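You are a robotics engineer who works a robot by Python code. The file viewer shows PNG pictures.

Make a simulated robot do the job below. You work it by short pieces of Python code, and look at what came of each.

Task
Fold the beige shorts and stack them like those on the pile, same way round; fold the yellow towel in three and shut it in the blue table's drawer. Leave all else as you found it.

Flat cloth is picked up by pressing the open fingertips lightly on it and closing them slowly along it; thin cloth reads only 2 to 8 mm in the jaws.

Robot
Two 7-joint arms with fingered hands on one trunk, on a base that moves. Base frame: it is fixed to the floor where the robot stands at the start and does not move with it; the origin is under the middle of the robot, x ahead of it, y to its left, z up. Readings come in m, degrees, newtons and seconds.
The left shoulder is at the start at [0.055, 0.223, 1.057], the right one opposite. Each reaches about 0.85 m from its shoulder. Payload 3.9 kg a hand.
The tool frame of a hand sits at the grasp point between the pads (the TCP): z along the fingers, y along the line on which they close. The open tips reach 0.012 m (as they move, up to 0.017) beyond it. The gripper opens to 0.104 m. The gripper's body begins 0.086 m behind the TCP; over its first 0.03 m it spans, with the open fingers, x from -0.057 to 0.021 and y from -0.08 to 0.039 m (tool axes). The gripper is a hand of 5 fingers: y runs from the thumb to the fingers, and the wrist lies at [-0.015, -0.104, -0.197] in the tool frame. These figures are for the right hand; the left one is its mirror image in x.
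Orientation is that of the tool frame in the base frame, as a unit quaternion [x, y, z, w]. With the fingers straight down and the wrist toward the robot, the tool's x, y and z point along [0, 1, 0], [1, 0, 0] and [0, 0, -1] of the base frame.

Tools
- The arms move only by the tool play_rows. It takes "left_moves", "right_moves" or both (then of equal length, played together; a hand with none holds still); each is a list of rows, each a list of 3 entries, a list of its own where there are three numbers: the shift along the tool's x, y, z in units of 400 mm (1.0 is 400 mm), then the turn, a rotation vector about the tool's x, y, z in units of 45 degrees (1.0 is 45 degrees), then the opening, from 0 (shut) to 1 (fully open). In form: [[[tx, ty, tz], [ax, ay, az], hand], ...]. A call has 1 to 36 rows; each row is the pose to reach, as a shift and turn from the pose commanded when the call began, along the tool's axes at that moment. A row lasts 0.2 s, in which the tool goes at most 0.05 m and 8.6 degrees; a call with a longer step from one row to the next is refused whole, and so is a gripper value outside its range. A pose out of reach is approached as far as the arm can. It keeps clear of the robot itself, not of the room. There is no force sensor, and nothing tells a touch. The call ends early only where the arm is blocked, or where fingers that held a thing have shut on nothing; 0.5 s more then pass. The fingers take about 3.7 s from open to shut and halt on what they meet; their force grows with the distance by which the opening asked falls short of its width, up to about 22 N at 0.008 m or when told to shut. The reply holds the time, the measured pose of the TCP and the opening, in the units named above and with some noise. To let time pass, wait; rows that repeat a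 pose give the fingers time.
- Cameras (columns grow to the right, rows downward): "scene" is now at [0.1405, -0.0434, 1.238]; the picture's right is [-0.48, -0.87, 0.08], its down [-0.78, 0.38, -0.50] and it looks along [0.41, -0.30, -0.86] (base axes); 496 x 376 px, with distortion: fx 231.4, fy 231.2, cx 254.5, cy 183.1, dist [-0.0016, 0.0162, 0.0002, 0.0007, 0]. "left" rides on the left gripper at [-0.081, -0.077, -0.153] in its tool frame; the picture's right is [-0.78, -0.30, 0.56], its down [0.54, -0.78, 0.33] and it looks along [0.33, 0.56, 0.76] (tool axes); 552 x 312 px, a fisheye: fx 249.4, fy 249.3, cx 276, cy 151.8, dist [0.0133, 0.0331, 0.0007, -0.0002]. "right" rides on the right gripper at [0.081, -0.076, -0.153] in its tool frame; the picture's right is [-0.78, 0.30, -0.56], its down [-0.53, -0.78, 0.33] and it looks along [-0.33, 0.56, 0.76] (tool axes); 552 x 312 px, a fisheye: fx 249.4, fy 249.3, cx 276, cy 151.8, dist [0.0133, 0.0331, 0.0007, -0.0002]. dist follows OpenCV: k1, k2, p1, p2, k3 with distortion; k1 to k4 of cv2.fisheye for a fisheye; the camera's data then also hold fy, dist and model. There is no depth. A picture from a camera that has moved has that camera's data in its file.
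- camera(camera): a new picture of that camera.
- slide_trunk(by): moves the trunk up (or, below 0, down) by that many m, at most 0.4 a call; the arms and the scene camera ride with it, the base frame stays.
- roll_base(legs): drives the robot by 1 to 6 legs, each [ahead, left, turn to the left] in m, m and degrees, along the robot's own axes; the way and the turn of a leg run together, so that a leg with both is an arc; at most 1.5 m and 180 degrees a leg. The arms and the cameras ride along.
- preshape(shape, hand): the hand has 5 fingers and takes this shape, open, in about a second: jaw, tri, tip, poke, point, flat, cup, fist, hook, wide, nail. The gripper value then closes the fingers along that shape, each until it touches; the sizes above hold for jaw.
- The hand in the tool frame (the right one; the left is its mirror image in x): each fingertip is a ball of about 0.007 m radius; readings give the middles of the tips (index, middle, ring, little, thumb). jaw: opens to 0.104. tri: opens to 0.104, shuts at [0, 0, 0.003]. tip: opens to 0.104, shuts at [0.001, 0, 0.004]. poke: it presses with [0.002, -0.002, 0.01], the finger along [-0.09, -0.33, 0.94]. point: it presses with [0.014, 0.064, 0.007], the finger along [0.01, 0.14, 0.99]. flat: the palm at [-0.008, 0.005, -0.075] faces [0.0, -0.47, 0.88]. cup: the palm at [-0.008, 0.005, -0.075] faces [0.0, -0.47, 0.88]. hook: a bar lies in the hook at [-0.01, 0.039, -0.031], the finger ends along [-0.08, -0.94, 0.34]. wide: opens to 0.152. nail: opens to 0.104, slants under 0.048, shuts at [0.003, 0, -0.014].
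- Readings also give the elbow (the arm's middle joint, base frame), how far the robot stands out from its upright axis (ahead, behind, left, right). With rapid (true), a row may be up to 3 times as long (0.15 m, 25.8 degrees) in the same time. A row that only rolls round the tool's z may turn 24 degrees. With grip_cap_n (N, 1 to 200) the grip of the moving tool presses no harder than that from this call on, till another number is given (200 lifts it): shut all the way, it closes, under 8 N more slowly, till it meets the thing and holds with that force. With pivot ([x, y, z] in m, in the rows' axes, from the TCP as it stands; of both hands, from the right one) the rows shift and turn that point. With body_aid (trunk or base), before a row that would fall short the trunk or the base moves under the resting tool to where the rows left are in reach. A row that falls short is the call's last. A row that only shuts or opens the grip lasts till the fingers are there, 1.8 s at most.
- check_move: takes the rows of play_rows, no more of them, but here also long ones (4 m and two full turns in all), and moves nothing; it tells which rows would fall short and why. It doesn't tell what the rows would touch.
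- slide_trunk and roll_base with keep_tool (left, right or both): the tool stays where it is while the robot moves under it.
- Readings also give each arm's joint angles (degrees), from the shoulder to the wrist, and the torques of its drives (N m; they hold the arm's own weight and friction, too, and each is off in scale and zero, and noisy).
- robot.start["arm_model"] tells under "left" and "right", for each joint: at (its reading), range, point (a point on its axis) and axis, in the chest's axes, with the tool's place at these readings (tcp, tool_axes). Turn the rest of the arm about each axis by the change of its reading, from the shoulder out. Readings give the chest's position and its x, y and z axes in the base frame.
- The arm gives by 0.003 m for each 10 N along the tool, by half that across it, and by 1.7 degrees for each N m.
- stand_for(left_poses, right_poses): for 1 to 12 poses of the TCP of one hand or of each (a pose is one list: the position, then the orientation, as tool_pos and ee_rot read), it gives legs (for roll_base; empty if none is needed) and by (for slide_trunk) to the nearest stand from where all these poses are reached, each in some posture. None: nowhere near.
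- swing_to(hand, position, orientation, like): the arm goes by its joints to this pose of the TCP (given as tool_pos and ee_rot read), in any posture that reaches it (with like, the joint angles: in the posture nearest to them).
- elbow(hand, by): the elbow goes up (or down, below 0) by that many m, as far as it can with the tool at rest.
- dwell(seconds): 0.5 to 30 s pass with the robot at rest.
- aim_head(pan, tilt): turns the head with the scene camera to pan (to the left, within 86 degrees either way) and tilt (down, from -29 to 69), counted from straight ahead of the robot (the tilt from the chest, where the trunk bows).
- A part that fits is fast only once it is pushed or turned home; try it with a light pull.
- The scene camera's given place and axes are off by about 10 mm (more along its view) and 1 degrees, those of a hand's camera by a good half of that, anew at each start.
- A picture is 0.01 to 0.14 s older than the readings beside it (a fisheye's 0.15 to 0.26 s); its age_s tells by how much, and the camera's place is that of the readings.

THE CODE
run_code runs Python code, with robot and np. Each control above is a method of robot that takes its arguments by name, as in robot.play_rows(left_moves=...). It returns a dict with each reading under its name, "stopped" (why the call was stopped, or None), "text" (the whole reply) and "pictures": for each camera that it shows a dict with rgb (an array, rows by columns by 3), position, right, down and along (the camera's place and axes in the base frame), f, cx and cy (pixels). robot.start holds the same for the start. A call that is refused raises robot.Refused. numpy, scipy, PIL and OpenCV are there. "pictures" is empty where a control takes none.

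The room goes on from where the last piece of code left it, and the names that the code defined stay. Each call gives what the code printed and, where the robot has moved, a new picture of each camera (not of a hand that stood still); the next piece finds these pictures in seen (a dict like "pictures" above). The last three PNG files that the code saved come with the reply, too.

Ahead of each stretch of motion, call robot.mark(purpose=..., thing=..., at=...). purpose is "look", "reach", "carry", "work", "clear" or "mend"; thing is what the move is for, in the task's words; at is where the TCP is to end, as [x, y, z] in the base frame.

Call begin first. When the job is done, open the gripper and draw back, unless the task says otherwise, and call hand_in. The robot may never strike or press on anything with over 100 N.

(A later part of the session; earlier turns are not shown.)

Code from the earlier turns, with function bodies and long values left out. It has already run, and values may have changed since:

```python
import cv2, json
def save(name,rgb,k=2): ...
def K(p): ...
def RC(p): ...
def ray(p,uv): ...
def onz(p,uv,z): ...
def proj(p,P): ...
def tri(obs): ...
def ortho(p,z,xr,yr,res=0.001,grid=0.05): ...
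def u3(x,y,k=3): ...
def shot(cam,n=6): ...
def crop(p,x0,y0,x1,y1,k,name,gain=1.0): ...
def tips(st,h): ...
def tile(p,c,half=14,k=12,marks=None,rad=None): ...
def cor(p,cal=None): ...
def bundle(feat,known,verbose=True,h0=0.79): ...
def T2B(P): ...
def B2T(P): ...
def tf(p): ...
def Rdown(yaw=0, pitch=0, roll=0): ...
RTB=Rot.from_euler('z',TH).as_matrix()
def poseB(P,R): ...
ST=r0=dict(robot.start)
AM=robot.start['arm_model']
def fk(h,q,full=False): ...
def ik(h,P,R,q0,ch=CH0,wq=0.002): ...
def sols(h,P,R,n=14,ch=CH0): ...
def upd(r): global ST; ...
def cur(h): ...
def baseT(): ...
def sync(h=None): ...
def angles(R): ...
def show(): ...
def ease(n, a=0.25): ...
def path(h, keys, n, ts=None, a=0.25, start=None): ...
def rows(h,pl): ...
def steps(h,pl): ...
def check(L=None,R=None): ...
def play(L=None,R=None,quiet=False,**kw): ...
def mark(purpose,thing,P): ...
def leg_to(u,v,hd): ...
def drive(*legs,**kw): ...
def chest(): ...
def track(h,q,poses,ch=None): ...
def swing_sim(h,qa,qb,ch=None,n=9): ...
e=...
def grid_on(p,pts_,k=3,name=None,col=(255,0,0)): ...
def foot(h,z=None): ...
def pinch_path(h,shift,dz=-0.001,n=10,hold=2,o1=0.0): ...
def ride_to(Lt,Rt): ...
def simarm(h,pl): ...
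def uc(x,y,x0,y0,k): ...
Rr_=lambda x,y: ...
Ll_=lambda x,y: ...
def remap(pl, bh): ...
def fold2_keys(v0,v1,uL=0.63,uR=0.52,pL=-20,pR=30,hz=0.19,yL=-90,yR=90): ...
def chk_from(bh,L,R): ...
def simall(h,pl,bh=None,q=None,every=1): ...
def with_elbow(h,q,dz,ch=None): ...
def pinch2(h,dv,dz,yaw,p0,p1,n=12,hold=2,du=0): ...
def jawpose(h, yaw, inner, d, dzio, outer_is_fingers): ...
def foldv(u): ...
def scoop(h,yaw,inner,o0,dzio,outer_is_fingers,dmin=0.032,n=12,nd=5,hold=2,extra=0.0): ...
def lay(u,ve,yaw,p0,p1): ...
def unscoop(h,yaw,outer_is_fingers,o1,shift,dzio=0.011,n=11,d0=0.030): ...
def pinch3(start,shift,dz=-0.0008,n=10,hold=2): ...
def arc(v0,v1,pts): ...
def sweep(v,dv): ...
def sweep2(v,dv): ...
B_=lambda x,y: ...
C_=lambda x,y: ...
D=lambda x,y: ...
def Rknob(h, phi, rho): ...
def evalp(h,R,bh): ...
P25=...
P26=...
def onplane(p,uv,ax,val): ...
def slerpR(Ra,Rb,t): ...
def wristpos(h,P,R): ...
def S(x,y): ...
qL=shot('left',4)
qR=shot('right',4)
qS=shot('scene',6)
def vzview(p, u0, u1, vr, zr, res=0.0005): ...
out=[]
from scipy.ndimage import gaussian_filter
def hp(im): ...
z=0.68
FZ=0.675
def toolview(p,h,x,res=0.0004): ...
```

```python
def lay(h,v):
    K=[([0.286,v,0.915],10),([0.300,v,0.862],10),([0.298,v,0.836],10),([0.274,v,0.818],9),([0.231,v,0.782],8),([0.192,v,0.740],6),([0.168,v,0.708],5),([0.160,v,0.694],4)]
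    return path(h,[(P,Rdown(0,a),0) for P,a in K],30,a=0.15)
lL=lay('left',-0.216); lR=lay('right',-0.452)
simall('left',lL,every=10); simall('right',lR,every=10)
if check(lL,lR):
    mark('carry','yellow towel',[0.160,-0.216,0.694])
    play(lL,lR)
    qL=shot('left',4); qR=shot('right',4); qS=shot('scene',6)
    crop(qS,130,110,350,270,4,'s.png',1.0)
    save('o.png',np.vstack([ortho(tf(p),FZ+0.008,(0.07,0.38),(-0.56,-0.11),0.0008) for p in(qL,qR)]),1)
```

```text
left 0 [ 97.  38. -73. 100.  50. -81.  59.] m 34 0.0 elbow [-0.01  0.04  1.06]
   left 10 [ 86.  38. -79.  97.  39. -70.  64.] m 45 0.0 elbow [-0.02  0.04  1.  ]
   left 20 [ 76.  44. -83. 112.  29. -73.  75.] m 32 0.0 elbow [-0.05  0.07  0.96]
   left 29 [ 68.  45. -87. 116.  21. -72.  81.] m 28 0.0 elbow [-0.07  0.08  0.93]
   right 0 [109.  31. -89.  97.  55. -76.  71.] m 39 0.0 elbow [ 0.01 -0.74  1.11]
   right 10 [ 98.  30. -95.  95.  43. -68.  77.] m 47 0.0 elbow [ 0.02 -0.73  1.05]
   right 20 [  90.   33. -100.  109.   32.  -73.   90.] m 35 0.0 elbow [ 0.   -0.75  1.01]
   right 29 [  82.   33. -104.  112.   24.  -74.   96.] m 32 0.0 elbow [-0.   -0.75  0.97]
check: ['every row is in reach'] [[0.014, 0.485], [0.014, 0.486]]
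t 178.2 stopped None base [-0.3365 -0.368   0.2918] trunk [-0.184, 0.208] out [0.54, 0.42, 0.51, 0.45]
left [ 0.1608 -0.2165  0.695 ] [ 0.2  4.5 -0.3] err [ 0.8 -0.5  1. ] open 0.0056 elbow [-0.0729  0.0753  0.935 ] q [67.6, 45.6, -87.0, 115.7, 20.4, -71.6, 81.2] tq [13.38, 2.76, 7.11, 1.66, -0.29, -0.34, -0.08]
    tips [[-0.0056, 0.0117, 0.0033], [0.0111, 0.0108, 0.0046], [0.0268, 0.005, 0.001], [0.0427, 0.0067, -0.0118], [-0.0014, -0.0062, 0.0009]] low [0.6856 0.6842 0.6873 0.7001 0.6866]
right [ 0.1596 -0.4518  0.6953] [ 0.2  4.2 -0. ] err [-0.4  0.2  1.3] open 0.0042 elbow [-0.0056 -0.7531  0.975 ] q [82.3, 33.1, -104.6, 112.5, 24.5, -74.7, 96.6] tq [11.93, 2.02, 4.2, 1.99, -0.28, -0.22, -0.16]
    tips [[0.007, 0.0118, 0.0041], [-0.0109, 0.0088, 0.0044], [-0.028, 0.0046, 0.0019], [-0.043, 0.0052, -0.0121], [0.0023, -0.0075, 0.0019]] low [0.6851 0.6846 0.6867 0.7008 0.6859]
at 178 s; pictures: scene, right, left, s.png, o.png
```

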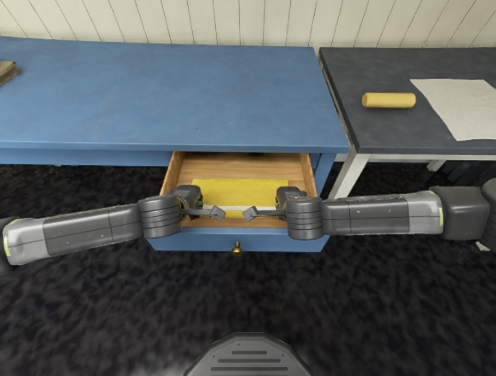

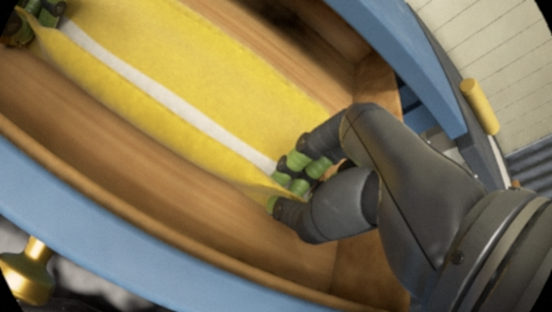

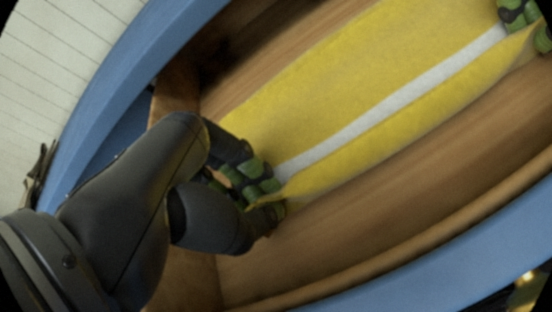

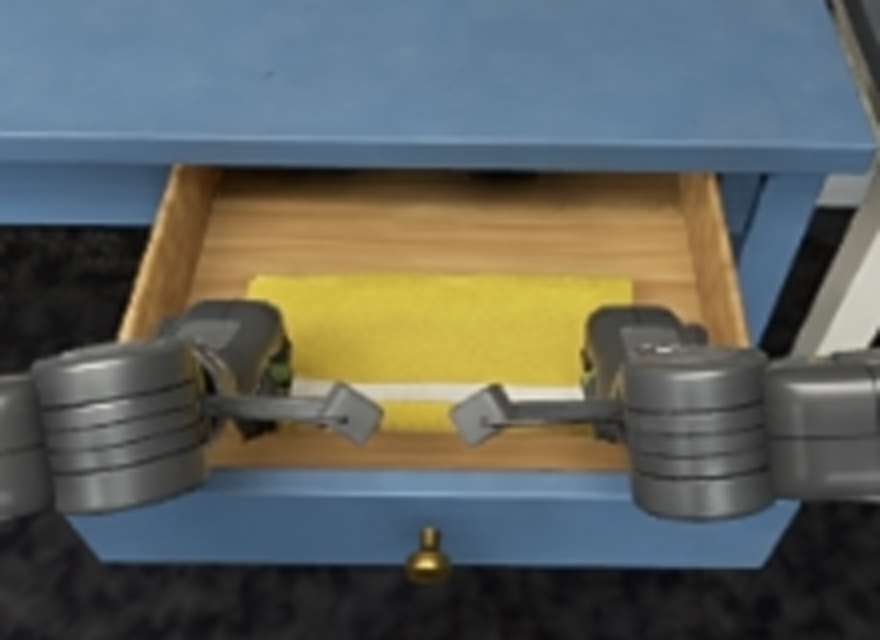

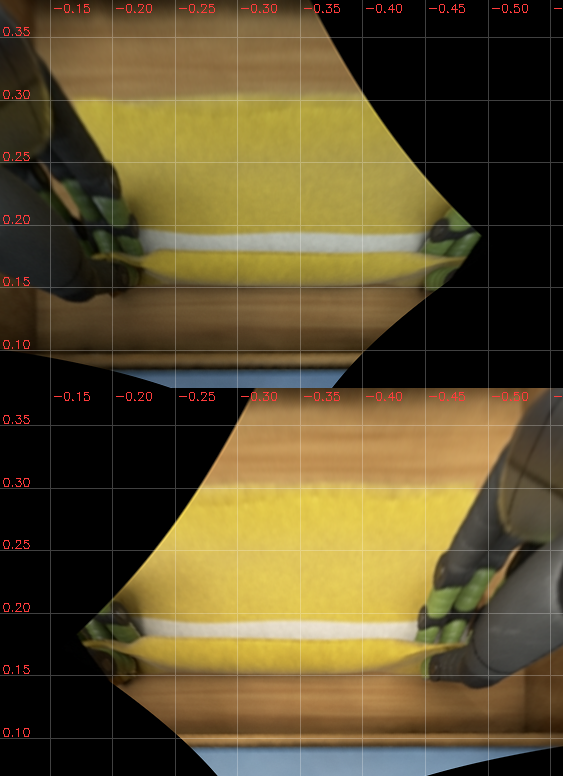

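```python
def release(h,v):
    out=[]
    for i in range(1,10):
        s=i/9; out.append((np.array([0.160-0.007*s,v,0.694+0.0025*s]),Rdown(0,4+s),0.42*s))
    out.append(out[-1])
    out+=path(h,[([0.154,v,0.725],Rdown(0,5),0.42),([0.150,v,0.77],Rdown(0,8),0.42),([0.135,v,0.81],Rdown(0,12),0.42)],9,start=out[-1])
    return out
rL=release('left',-0.216); rR=release('right',-0.452)
if check(rL,rR):
    mark('clear','yellow towel',[0.135,-0.216,0.81])
    play(rL,rR)
    qL=shot('left',6); qR=shot('right',6); qS=shot('scene',6)
    crop(qS,130,110,350,270,4,'s.png',1.0)
    save('o.png',np.vstack([ortho(tf(p),FZ+0.008,(0.07,0.38),(-0.56,-0.11),0.0008) for p in(qL,qR)]),1)
```

```text
check: ['every row is in reach'] [[0.017, 1.374], [0.017, 1.374]]
t 182.6 stopped None base [-0.3365 -0.368   0.2918] trunk [-0.184, 0.208] out [0.53, 0.42, 0.53, 0.47]
left [ 0.1351 -0.2162  0.8098] [-0.1 12.2 -0.2] err [ 0.1 -0.2 -0.2] open 0.0446 elbow [-0.0755  0.0954  0.974 ] q [75.1, 50.5, -81.8, 133.4, 23.4, -84.8, 82.1] tq [14.42, 1.82, 8.1, 1.45, -0.99, 0.05, 0.01]
    tips [[-0.0064, 0.0293, 0.0043], [0.0112, 0.0293, 0.0047], [0.0279, 0.0295, 0.0005], [0.0419, 0.0307, -0.0124], [0.0003, -0.0297, 0.0028]] low [0.8048 0.8044 0.8084 0.8212 0.7938]
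right [ 0.1351 -0.452   0.8102] [ 0.1 12.2  0.1] err [ 0.1 -0.   0.2] open 0.0443 elbow [-0.0039 -0.7678  1.023 ] q [91.6, 36.2, -99.6, 129.5, 27.6, -89.1, 98.4] tq [11.98, 0.2, 5.19, 0.96, -0.83, -0.15, -0.06]
    tips [[0.0055, 0.0292, 0.0044], [-0.0107, 0.0297, 0.0036], [-0.028, 0.03, -0.0005], [-0.0429, 0.0308, -0.0123], [0.0003, -0.0305, 0.0038]] low [0.8051 0.8059 0.81   0.8216 0.793 ]
at 183 s; pictures: scene, right, left, s.png, o.png
```

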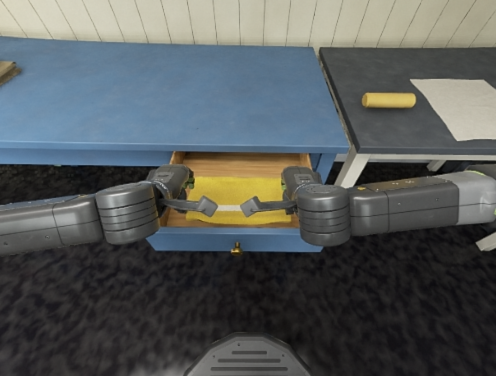

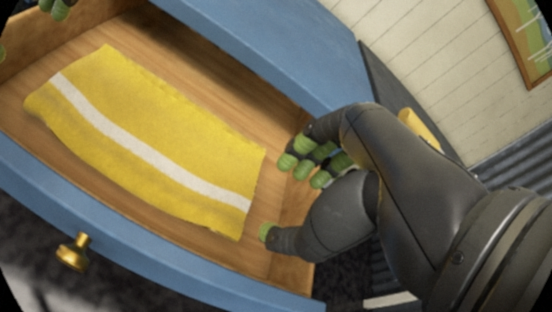

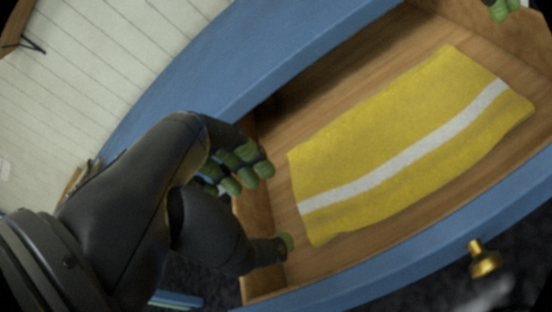

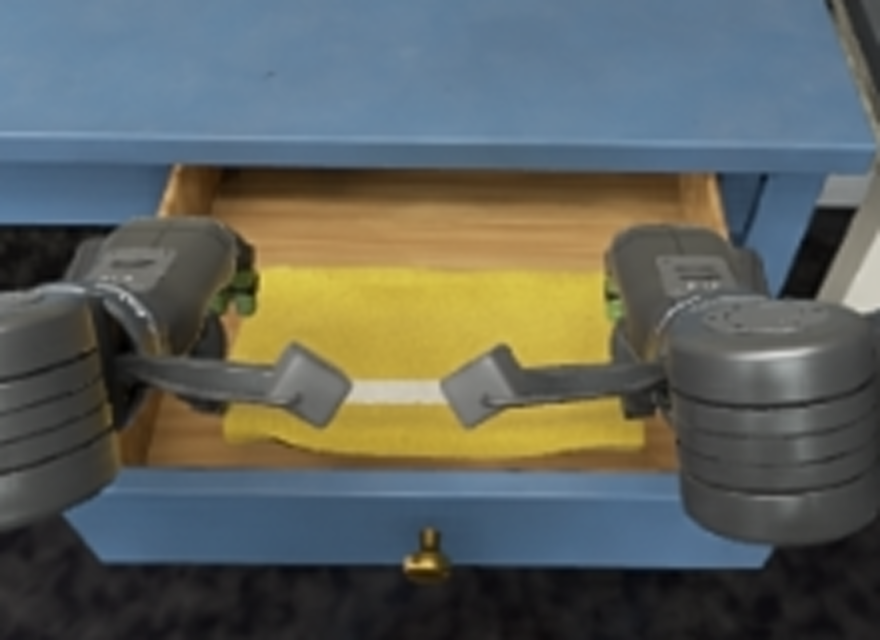

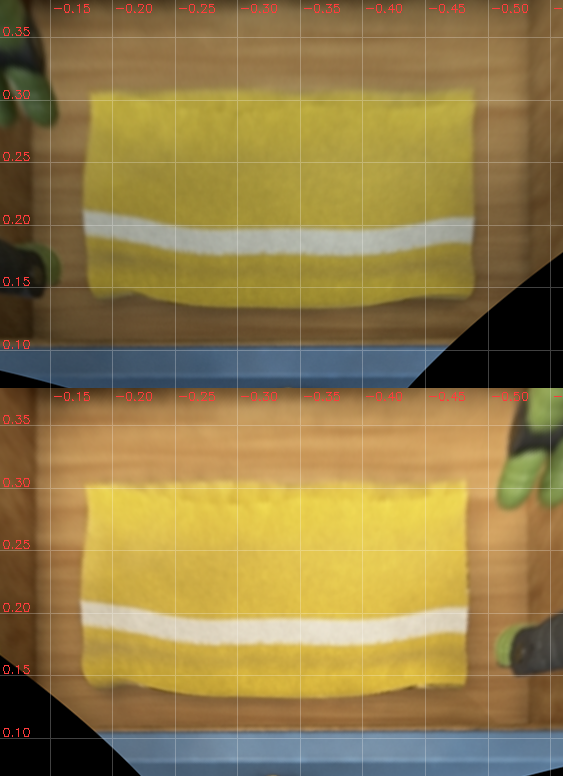

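```python
def topush(h,v0,vp,yaw=0):
    K=[([0.095,v0+0.45*(vp-v0),0.805],32,0.25),([0.045,vp,0.788],52,0.1),([0.022,vp,0.75],56,0.0),([0.036,vp,0.706],56,0)]
    return path(h,[(P,Rdown(yaw,a),o) for P,a,o in K],14)
for h,v0,vp in(('left',-0.216,-0.283),('right',-0.452,-0.385)):
    pl=topush(h,v0,vp)
    pu=path(h,[([0.331,vp,0.70],Rdown(0,58),0)],18,start=pl[-1])
    print(h); 
    check(**{'L' if h=='left' else 'R':pl+pu})
    simall(h,pl+pu,every=3)
print({h:(np.round(B2T(robot.start[h+'_tool_pos']),3)) for h in('left','right')}, robot.start['left_tool_pos'],robot.start['left_ee_rot'],robot.start['left_joint angles'])
```

```text
left
check: ['every row is in reach'] [[0.025, 5.443]]
   left 0 [ 75.  50. -83. 134.  21. -86.  83.] m 10 0.0 elbow [-0.07  0.09  0.97]
   left 3 [ 68.  46. -90. 141.  -5. -94.  90.] m 3 0.0 elbow [-0.08  0.08  0.93]
   left 6 [  59.   38. -103.  140.  -37. -105.   91.] m 4 0.0 elbow [-0.08  0.04  0.88]
   left 9 [  52.   32. -115.  131.  -62. -111.   94.] m 4 0.0 elbow [-0.09  0.02  0.85]
   left 12 [  48.   31. -117.  119.  -65. -109.  104.] m 6 0.0 elbow [-0.1   0.01  0.83]
   left 15 [  49.   31. -116.  116.  -63. -106.  106.] m 9 0.0 elbow [-0.1   0.01  0.83]
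   left 18 [  53.   31. -112.  111.  -57. -100.  110.] m 15 0.0 elbow [-0.08  0.01  0.85]
   left 21 [  57.   30. -109.  104.  -52.  -93.  114.] m 22 0.0 elbow [-0.07  0.    0.86]
   left 24 [  60.   27. -106.   94.  -49.  -85.  117.] m 30 0.0 elbow [-0.05 -0.01  0.87]
   left 27 [  63.   24. -105.   83.  -46.  -77.  122.] m 38 0.0 elbow [-0.03 -0.03  0.88]
   left 30 [  65.   20. -104.   73.  -46.  -71.  125.] m 43 0.0 elbow [-0.02 -0.05  0.88]
   left 31 [  65.   20. -104.   72.  -46.  -70.  126.] m 43 0.0 elbow [-0.02 -0.05  0.88]
right
check: ['every row is in reach'] [[0.025, 5.443]]
   right 0 [  91.   36. -100.  130.   25.  -90.  100.] m 14 0.0 elbow [-0.   -0.76  1.02]
   right 3 [  86.   29. -108.  135.    4. -104.  107.] m 9 0.0 elbow [ 0.01 -0.73  0.99]
   right 6 [  63.   23. -105.  133.  -33. -114.   92.] m 1 0.0 elbow [-0.03 -0.7   0.88]
   right 9 [  50.   19. -111.  124.  -60. -114.   89.] m 1 0.0 elbow [-0.08 -0.68  0.82]
   right 12 [  46.   19. -114.  112.  -63. -111.   99.] m 4 0.0 elbow [-0.09 -0.68  0.8 ]
   right 15 [  47.   19. -112.  109.  -61. -108.  101.] m 7 0.0 elbow [-0.09 -0.68  0.81]
   right 18 [  51.   20. -109.  105.  -56. -102.  105.] m 13 0.0 elbow [-0.07 -0.68  0.82]
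   right 21 [  54.   20. -106.   98.  -51.  -94.  109.] m 21 0.0 elbow [-0.06 -0.68  0.84]
   right 24 [  58.   18. -103.   89.  -48.  -86.  113.] m 29 0.0 elbow [-0.04 -0.67  0.85]
   right 27 [  61.   15. -101.   77.  -46.  -78.  118.] m 37 0.0 elbow [-0.03 -0.65  0.86]
   right 30 [  63.   11. -100.   67.  -45.  -72.  121.] m 34 0.0 elbow [-0.02 -0.63  0.87]
   right 31 [  63.   11. -100.   66.  -45.  -71.  122.] m 34 0.0 elbow [-0.02 -0.63  0.87]
{'left': array([ 0.549, -0.108,  0.914]), 'right': array([ 0.264, -0.461,  0.837])} [0.5589, 0.0187, 0.9142] [0.708, 0.706, -0.001, -0.001] [73.5, 8.1, -46.2, 98.0, 26.7, -110.3, 50.9]
at 183 s; pictures: scene
```

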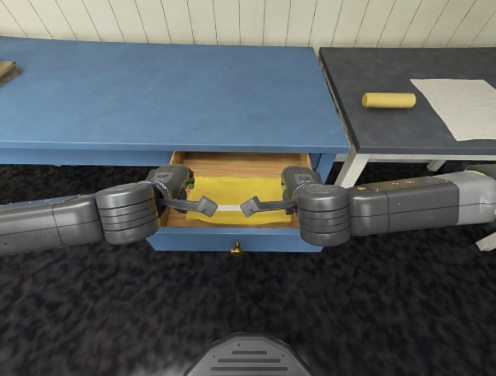

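```python
def margins(h,pl):
    q=np.array(ST[h+'_joint angles'],float); tr=track(h,q,[(T2B(P),RTB@R) for P,R,o in pl],chest()); rg=np.array(AM[h]['range'])
    Q=np.array([t[0] for t in tr]); M=np.minimum(Q-rg[:,0],rg[:,1]-Q); el=np.array([B2T(t[3]) for t in tr])
    return np.round(M.min(0)),np.round(el[-1],2)
def topush(h,v0,vp,yaw,pit,pe=56):
    K=[([0.097,v0+0.55*(vp-v0),0.803],28,0.25,0.4),([0.050,vp,0.787],pit-4,0.1,0.85),([0.027,vp,0.75],pit,0.0,1),([0.037,vp,0.712],pit,0,1)]
    a=path(h,[(P,Rdown(yaw*s,a),o) for P,a,o,s in K],14)
    return a,path(h,[([0.331,vp,0.702],Rdown(yaw*0.5,pe),0)],18,start=a[-1])
for h,v0,vp,sg in(('right',-0.452,-0.383,1),('right',-0.452,-0.333,1),('left',-0.216,-0.283,-1)):
    for yaw in(0,10,20):
        for pit in(38,48):
            a,b=topush(h,v0,vp,sg*yaw,pit); print(h,vp,yaw,pit,*margins(h,a+b),np.round(wristpos(h,a[9][0],a[9][1]),3))
```

```text
right -0.383 0 38 [ 79.  34.  37.  10. 121.   1.  53.] [-0.02 -0.63  0.87] [-0.167 -0.398  0.866]
right -0.383 0 48 [ 79.  34.  34.  10. 110.   1.  52.] [-0.01 -0.63  0.87] [-0.177 -0.398  0.837]
right -0.383 10 38 [ 79.  33.  19.   7. 133.   1.  39.] [ 0.02 -0.63  0.92] [-0.161 -0.43   0.868]
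right -0.383 10 48 [ 79.  34.  20.   8. 119.   1.  42.] [ 0.01 -0.64  0.91] [-0.171 -0.432  0.837]
right -0.383 20 38 [ 79.  35.  16.   5. 128.  13.  36.] [ 0.02 -0.64  0.93] [-0.15  -0.461  0.87 ]
right -0.383 20 48 [ 79.  35.  11.   7. 118.   9.  35.] [ 0.02 -0.64  0.93] [-0.16  -0.464  0.839]
right -0.333 0 38 [ 79.  26.  38.  12. 119.   1.  55.] [-0.02 -0.59  0.86] [-0.161 -0.348  0.875]
right -0.333 0 48 [ 79.  26.  37.  12. 111.   1.  54.] [-0.02 -0.59  0.86] [-0.171 -0.348  0.845]
right -0.333 10 38 [ 79.  27.  26.  11. 132.   1.  43.] [ 0.01 -0.59  0.9 ] [-0.156 -0.379  0.876]
right -0.333 10 48 [ 79.  27.  25.  12. 121.   1.  45.] [ 0.01 -0.6   0.9 ] [-0.166 -0.381  0.846]
right -0.333 20 38 [ 79.  27.  17.  10. 133.   9.  37.] [ 0.02 -0.59  0.92] [-0.144 -0.409  0.878]
right -0.333 20 48 [ 79.  26.  12.  10. 126.   4.  36.] [ 0.02 -0.59  0.93] [-0.155 -0.412  0.846]
left -0.283 0 38 [ 95.  44.  35.   3. 121.   4.  48.] [-0.02 -0.05  0.89] [-0.167 -0.268  0.866]
left -0.283 0 48 [ 95.  43.  31.   3. 109.   4.  47.] [-0.02 -0.05  0.89] [-0.177 -0.268  0.837]
left -0.283 10 38 [ 95.  46.  36.   1. 115.  19.  47.] [-0.03 -0.03  0.88] [-0.161 -0.236  0.867]
left -0.283 10 48 [ 95.  46.  33.   2. 104.  20.  46.] [-0.03 -0.03  0.88] [-0.172 -0.234  0.837]
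left -0.283 20 38 [ 95.  49.  39.   1. 109.  30.  44.] [-0.04 -0.02  0.88] [-0.15  -0.205  0.87 ]
left -0.283 20 48 [95. 49. 37.  1. 99. 30. 44.] [-0.04 -0.02  0.88] [-0.16  -0.202  0.838]
at 183 s; pictures: none, as the robot has not moved
```

```python
vp=-0.388
K=[([0.097,-0.418,0.807],27,0.26,9),([0.047,vp,0.795],36,0.1,18),([0.020,vp,0.757],40,0.0,22),([0.030,vp,0.715],42,0,22)]
aR=path('right',[(P,Rdown(y,a),o) for P,a,o,y in K],14)
aL=path('left',[([0.15,-0.19,0.845],Rdown(0,14),0.42),([0.20,-0.09,0.875],Rdown(0,18),0.42)],14)
def handpts(h,P,R,o):
    g=0.052*o; s=1 if h=='right' else -1
    pts=np.array([[0.006,0.007+g,0.004],[-0.011,0.007+g,0.004],[-0.027,0.008+g,0],[-0.042,0.01+g,-0.012],[0,-0.008-g,0.003],[0.008,0.034+g*.5,-0.033],[-0.011,0.034+g*.5,-0.033],[-0.03,0.034+g*.5,-0.036],[-0.048,0.03+g*.5,-0.045],[0,0.034,-0.075],[-0.045,0.03,-0.08],[0,-0.038,-0.06]])*[s,1,1]
    return P+pts@R.T
def boxd(X,u0,u1,z0,z1): 
    return np.hypot(np.maximum(0,np.maximum(u0-X[:,0],X[:,0]-u1)),np.maximum(0,np.maximum(z0-X[:,2],X[:,2]-z1)))-0.007
cl=[boxd(handpts('right',*p),0.065,0.088,0.666,0.767).min() for p in aR]; print(np.round(cl,3))
print(margins('right',aR),margins('left',aL))
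if min(cl)>0.006 and check(aL,aR):
    mark('reach',"blue table's drawer",[0.030,vp,0.715])
    play(aL,aR)
    qR=shot('right',4); qS=shot('scene',6); crop(qS,130,110,350,330,4,'s.png',1.0)
```

```text
[0.03  0.028 0.025 0.022 0.021 0.019 0.018 0.022 0.022 0.019 0.022 0.02  0.016 0.012]
(array([ 79.,  48.,  13.,   3., 122.,  14.,  59.]), array([-0.01, -0.72,  0.91])) (array([ 89.,  73.,  65.,  11., 129.,  30.,  90.]), array([-0.15,  0.16,  1.02]))
check: ['every row is in reach'] [[0.015, 0.602], [0.022, 4.714]]
t 186.6 stopped None base [-0.3365 -0.368   0.2918] trunk [-0.184, 0.208] out [0.59, 0.42, 0.6, 0.45]
left [ 0.1998 -0.0907  0.8749] [ 0.2 18.1 -0.4] err [-0.2 -0.7 -0.1] open 0.0446 elbow [-0.1571  0.1553  1.022 ] q [79.5, 69.9, -73.7, 124.9, 35.2, -62.2, 65.7] tq [13.51, 2.96, 9.5, 0.55, -0.84, 0.35, -0.06]
    tips [[-0.0064, 0.0293, 0.0043], [0.0112, 0.0293, 0.0047], [0.0279, 0.0295, 0.0005], [0.0419, 0.0307, -0.0124], [0.0003, -0.0297, 0.0028]] low [0.8729 0.8724 0.8764 0.8889 0.856 ]
right [ 0.0295 -0.3881  0.7149] [22.1 42.1 -0.3] err [-0.5 -0.1 -0.1] open 0.0 elbow [-0.0434 -0.7433  0.888 ] q [64.7, 30.6, -125.1, 127.9, -46.2, -91.3, 105.5] tq [8.68, 1.63, 3.04, 4.46, -1.12, -0.32, -0.05]
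    tips [[0.0058, 0.0043, 0.0033], [-0.0114, 0.0013, 0.0027], [-0.0282, 0.0048, -0.0003], [-0.0419, 0.0052, -0.0119], [-0.0013, -0.0059, 0.002]] low [0.7083 0.7068 0.7115 0.7204 0.7025]
at 187 s; pictures: scene, right, left, s.png
```

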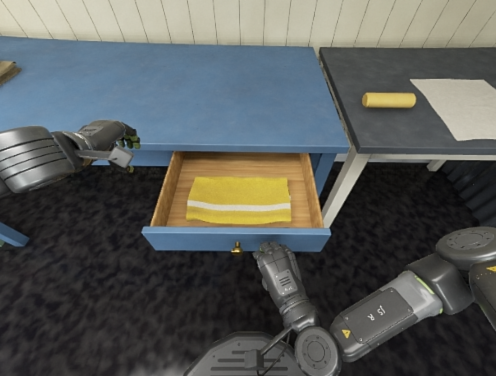

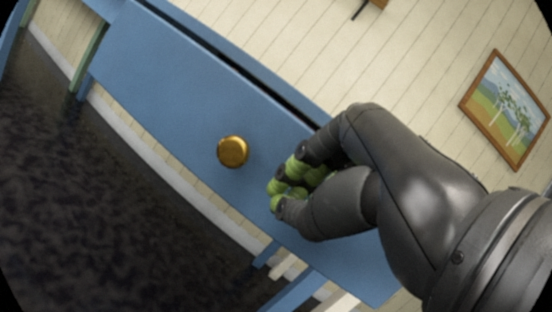

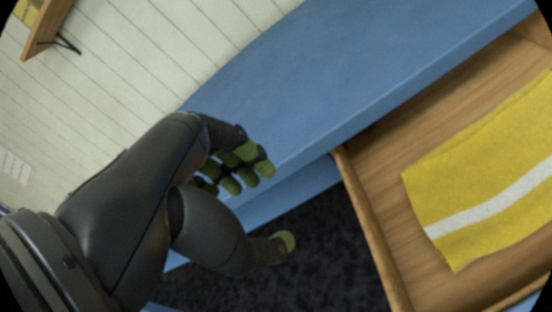

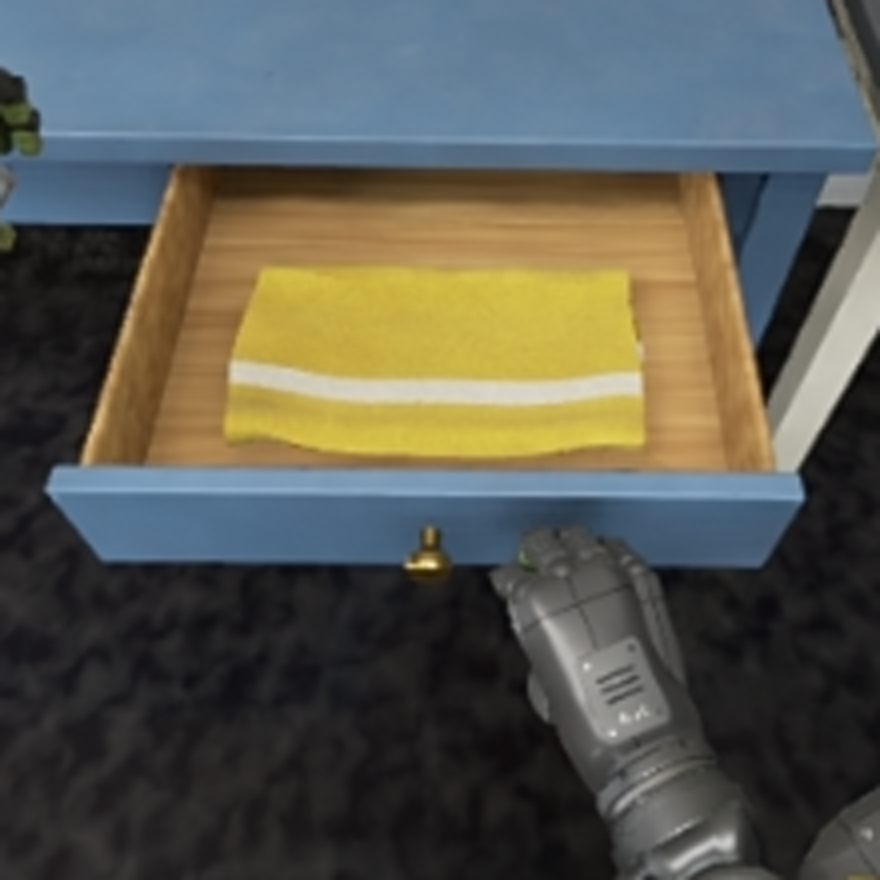

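```python
Re=Rdown(6,58)
tp=np.array(ST['right_fingertips'])@Re.T; off=tp[:,0].max()+0.007; print('lead',np.round(tp[:,0]+0.007,4))
ue=0.346+0.002-off
b=path('right',[([0.055,vp,0.712],Rdown(21,44),0),([0.20,vp,0.705],Rdown(11,54),0),([ue-0.02,vp,0.703],Re,0)],18,a=0.3)
b+=[(np.array([ue-0.02*s,vp,0.703]),Re,0) for s in(0.72,0.46,0.24,0.08,0.0)]
print(np.round(np.diff([p[0][0] for p in b]),4))
print('slab',min(boxd(handpts('right',*p),0.324,1,0.779,0.80).min() for p in b),margins('right',b))
if check(R=b):
    mark('work',"blue table's drawer",[ue,vp,0.703])
    play(R=b)
    qR=shot('right',6); qS=shot('scene',6); crop(qS,130,110,360,240,4,'s.png',1.3)
```

```text
lead [0.0114 0.0112 0.0122 0.0041 0.0057]
[0.0084 0.0121 0.0156 0.0187 0.0192 0.0192 0.0193 0.0196 0.0199 0.0204 0.0208 0.0212 0.0208 0.0174 0.0135 0.0095 0.0054 0.0056 0.0052 0.0044 0.0032 0.0016]
slab 0.02024260380890064 (array([100.,  36.,  22.,  17., 118.,  25.,  42.]), array([ 0.  , -0.64,  0.9 ]))
check: ['every row is in reach'] [[0.021, 1.903]]
t 191.5 stopped None base [-0.3365 -0.3681  0.2918] trunk [-0.184, 0.208] out [0.68, 0.42, 0.6, 0.36]
left [ 0.1997 -0.0909  0.8752] [ 0.1 18.2 -0.4] err [-0.3 -0.9  0.2] open 0.0446 elbow [-0.1571  0.1553  1.022 ] q [79.6, 69.9, -73.6, 125.1, 35.2, -62.4, 65.7] tq [12.8, 3.2, 9.61, 0.23, -0.97, 0.33, 0.04]
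    tips [[-0.0064, 0.0293, 0.0043], [0.0112, 0.0293, 0.0047], [0.0279, 0.0295, 0.0005], [0.0419, 0.0307, -0.0124], [0.0003, -0.0297, 0.0028]] low [0.8733 0.8728 0.8768 0.8893 0.8562]
right [ 0.3348 -0.3887  0.7031] [ 6.1 58.  -0.3] err [-1.  -0.7  0.1] open 0.0 elbow [ 0.0002 -0.6477  0.894 ] q [69.4, 13.4, -110.3, 68.4, -42.3, -69.5, 129.0] tq [15.82, -0.21, 4.68, 0.37, -0.74, -0.73, -0.04]
    tips [[0.0062, 0.0029, 0.0041], [-0.0114, 0.0013, 0.0027], [-0.0282, 0.0048, -0.0003], [-0.0419, 0.0052, -0.0119], [-0.0013, -0.0059, 0.002]] low [0.6964 0.6958 0.7004 0.7069 0.69  ]
at 192 s; pictures: scene, right, s.png
```

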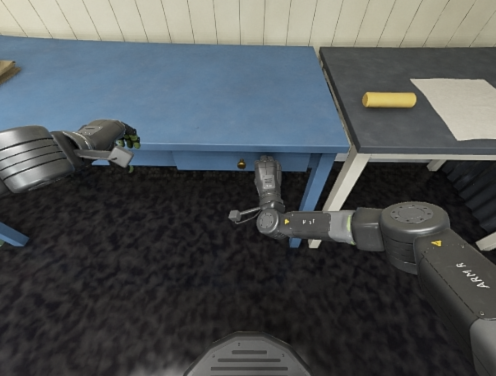

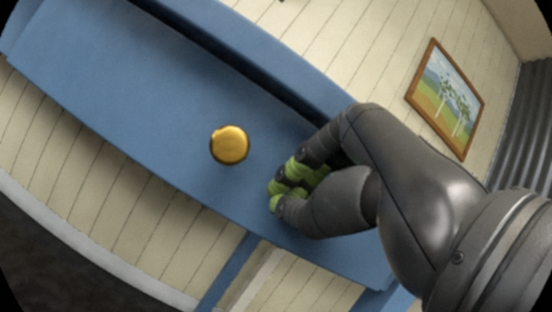

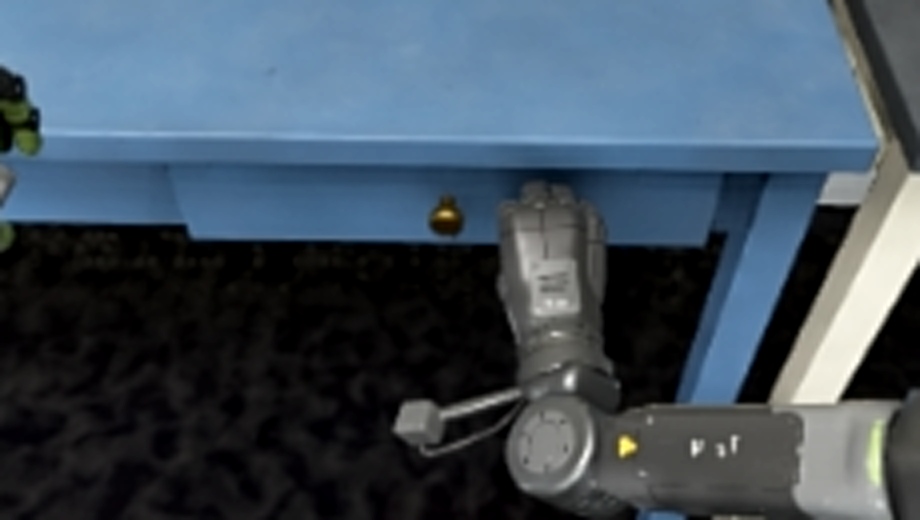

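```python
def front(p,u,vr=(-0.62,-0.05),zr=(0.63,0.82),res=0.0006,g=1.5):
    vs=np.arange(vr[1],vr[0],-res); zs=np.arange(zr[1],zr[0],-res); V,Z=np.meshgrid(vs,zs)
    uv=np.nan_to_num(proj(p,np.c_[np.full(V.size,u),V.ravel(),Z.ravel()]),nan=-10).astype(np.float32)
    im=cv2.remap(np.ascontiguousarray(p['rgb']),uv[:,0].reshape(V.shape),uv[:,1].reshape(V.shape),cv2.INTER_CUBIC)
    im=np.clip(im*g,0,255).astype(np.uint8)
    for z in(0.666,0.715,0.767):
        r=int(round((zr[1]-z)/res)); im[r,::6]=255
    for v in(-0.114,-0.333,-0.551):
        c=int(round((vr[1]-v)/res)); im[::6,c]=255
    return im
for nm in('P25','P26','P27','tS'): print(nm,np.round(tf(globals()[nm])['position'],3))
print(np.round(tf(qS)['position'],3))
save('f.png',np.vstack([front(tf(p),0.346) for p in(P25,P26,qS,qR)]),1)
X,e=tri([(tf(qS),(130+447/4-0.375,110+217/4-0.375)),(tf(qR),(229.5,145))]); print('knob',X,e)
```

```text
P25 [-0.166 -0.368  1.258]
P26 [-0.166 -0.367  1.258]
P27 [-0.166 -0.367  1.258]
tS [ 0.106 -0.092  1.252]
[-0.176 -0.366  1.259]
Traceback (most recent call last):
  File "code94", line 14, in <module>
    X,e=tri([(tf(qS),(130+447/4-0.375,110+217/4-0.375)),(tf(qR),(229.5,145))]); print('knob',X,e)
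        ~~~^^^^^^^^^^^^^^^^^^^^^^^^^^^^^^^^^^^^^^^^^^^^^^^^^^^^^^^^^^^^^^^^^^^
  File "code2", line 29, in tri
    d=ray(p,uv)[0];o=np.array(p['position']);M=np.eye(3)-np.outer(d,d);A+=M;b+=M@o;L.append((M,o))
      ~~~^^^^^^
  File "code2", line 9, in ray
    else: n=cv2.undistortPoints(uv,K(p),np.array(p['dist'],float))
                                   ~^^^
TypeError: 'list' object is not callable
at 192 s; pictures: f.png
```

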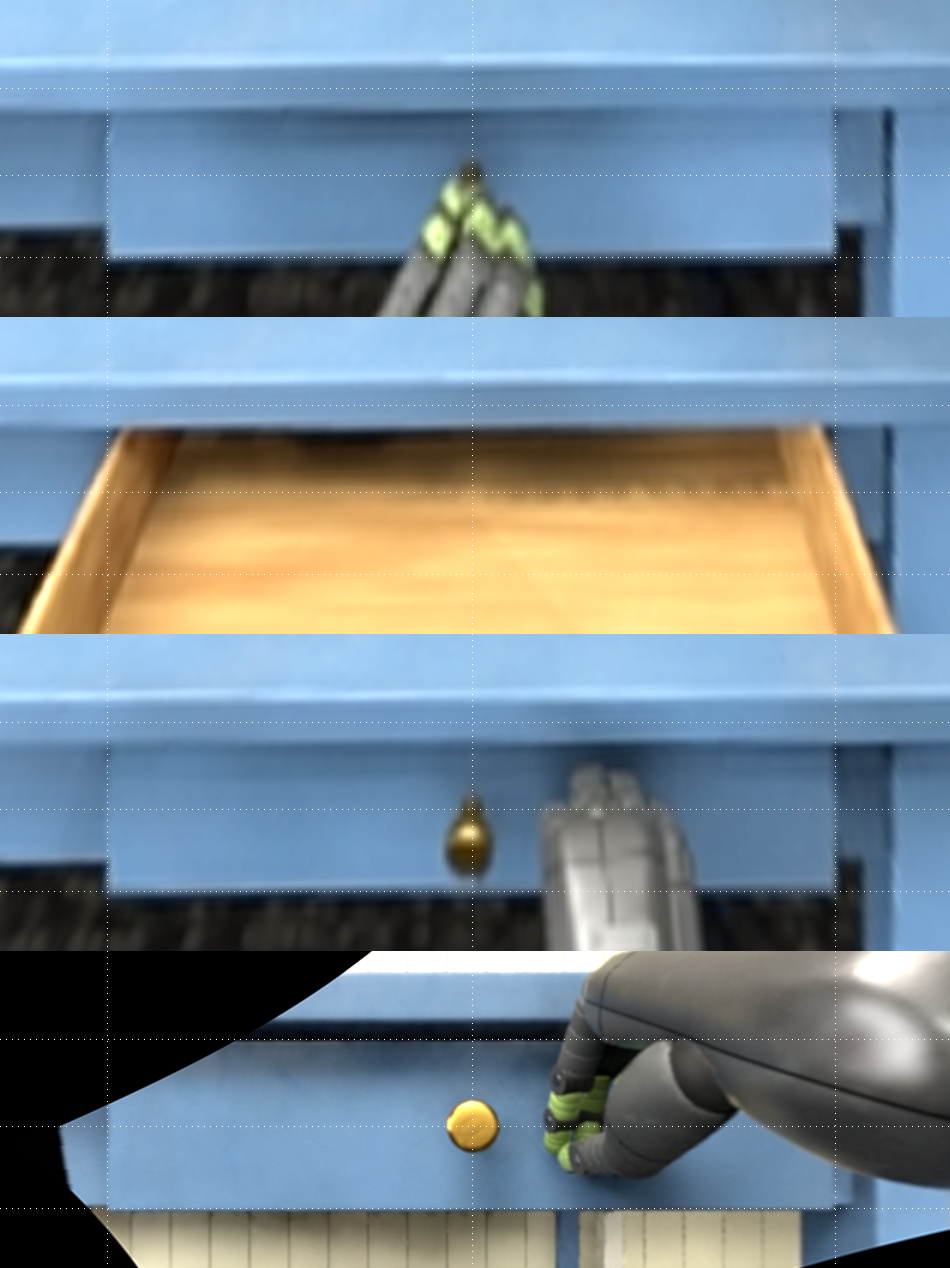

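```python
c=path('right',[([0.30,-0.392,0.705],Rdown(7,57),0.0),([0.23,-0.43,0.735],Rdown(10,48),0.3),([0.18,-0.49,0.79],Rdown(10,36),0.55)],13)
if check(R=c):
    mark('clear',"blue table's drawer",[0.18,-0.49,0.79])
    play(R=c)
    qS=shot('scene',8); save('s.png',qS['rgb'],2)
    save('f.png',np.vstack([front(tf(p),0.346) for p in(P25,qS)]),1)
```

```text
check: ['every row is in reach'] [[0.021, 2.456]]
t 194.6 stopped None base [-0.3365 -0.368   0.2918] trunk [-0.184, 0.208] out [0.59, 0.42, 0.6, 0.53]
left [ 0.1998 -0.0913  0.8752] [ 0.2 18.1 -0.3] err [-0.2 -1.3  0.2] open 0.0446 elbow [-0.1571  0.1553  1.022 ] q [79.4, 69.9, -73.7, 125.0, 35.1, -62.2, 65.7] tq [12.75, 2.68, 9.25, 0.45, -0.93, 0.32, -0.01]
    tips [[-0.0064, 0.0293, 0.0043], [0.0112, 0.0293, 0.0047], [0.0279, 0.0295, 0.0005], [0.0419, 0.0307, -0.0124], [0.0003, -0.0297, 0.0028]] low [0.8733 0.8728 0.8768 0.8893 0.8563]
right [ 0.1799 -0.4903  0.7908] [10.1 36.   0. ] err [-0.1 -0.3  0.8] open 0.055 elbow [-0.0524 -0.8223  0.997 ] q [84.9, 48.0, -112.1, 127.2, -16.2, -71.8, 105.0] tq [11.31, 1.69, 4.98, 2.33, -1.02, -0.4, -0.07]
    tips [[0.0058, 0.0351, 0.0034], [-0.0111, 0.0353, 0.0034], [-0.0281, 0.0362, 0.0002], [-0.0425, 0.0377, -0.0112], [-0.0002, -0.0363, 0.0034]] low [0.8017 0.8018 0.8049 0.815  0.7597]
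at 195 s; pictures: scene, right, s.png, f.png
```

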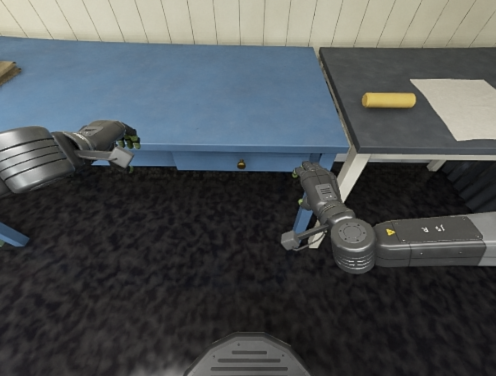

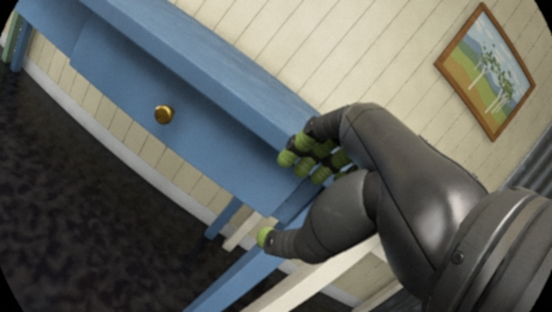

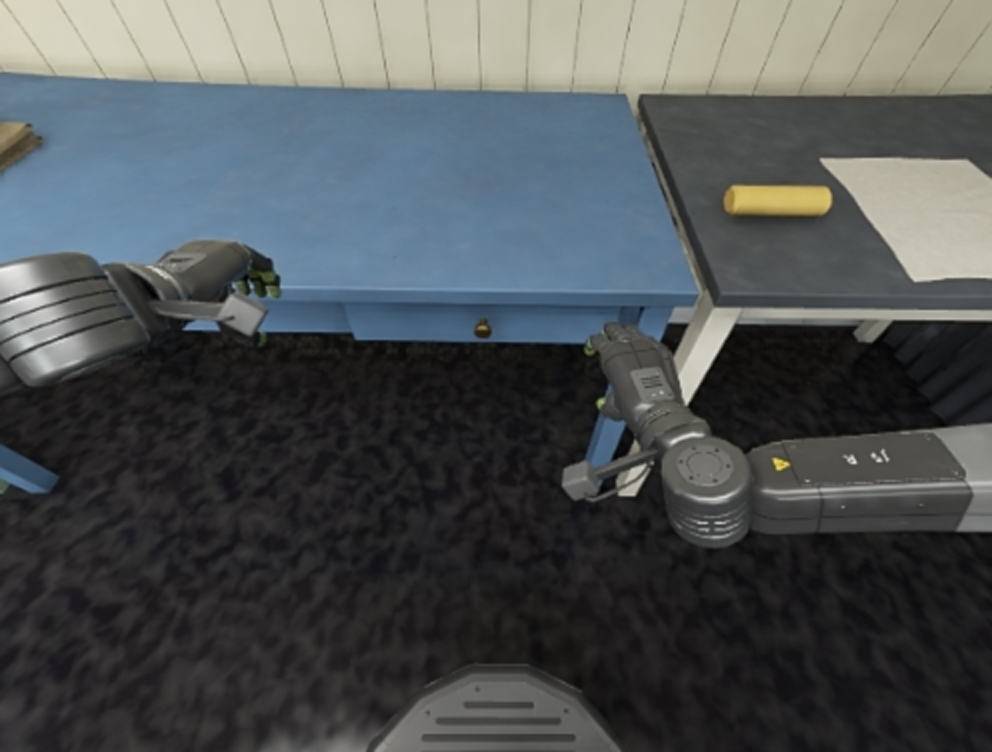

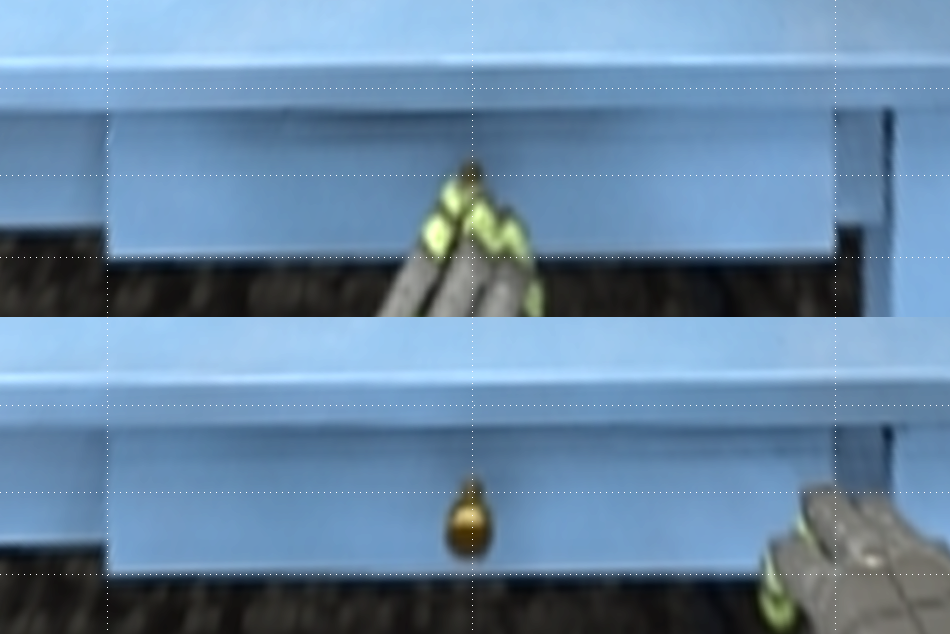

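Request:
hand_in()

```text
Handed in.
```

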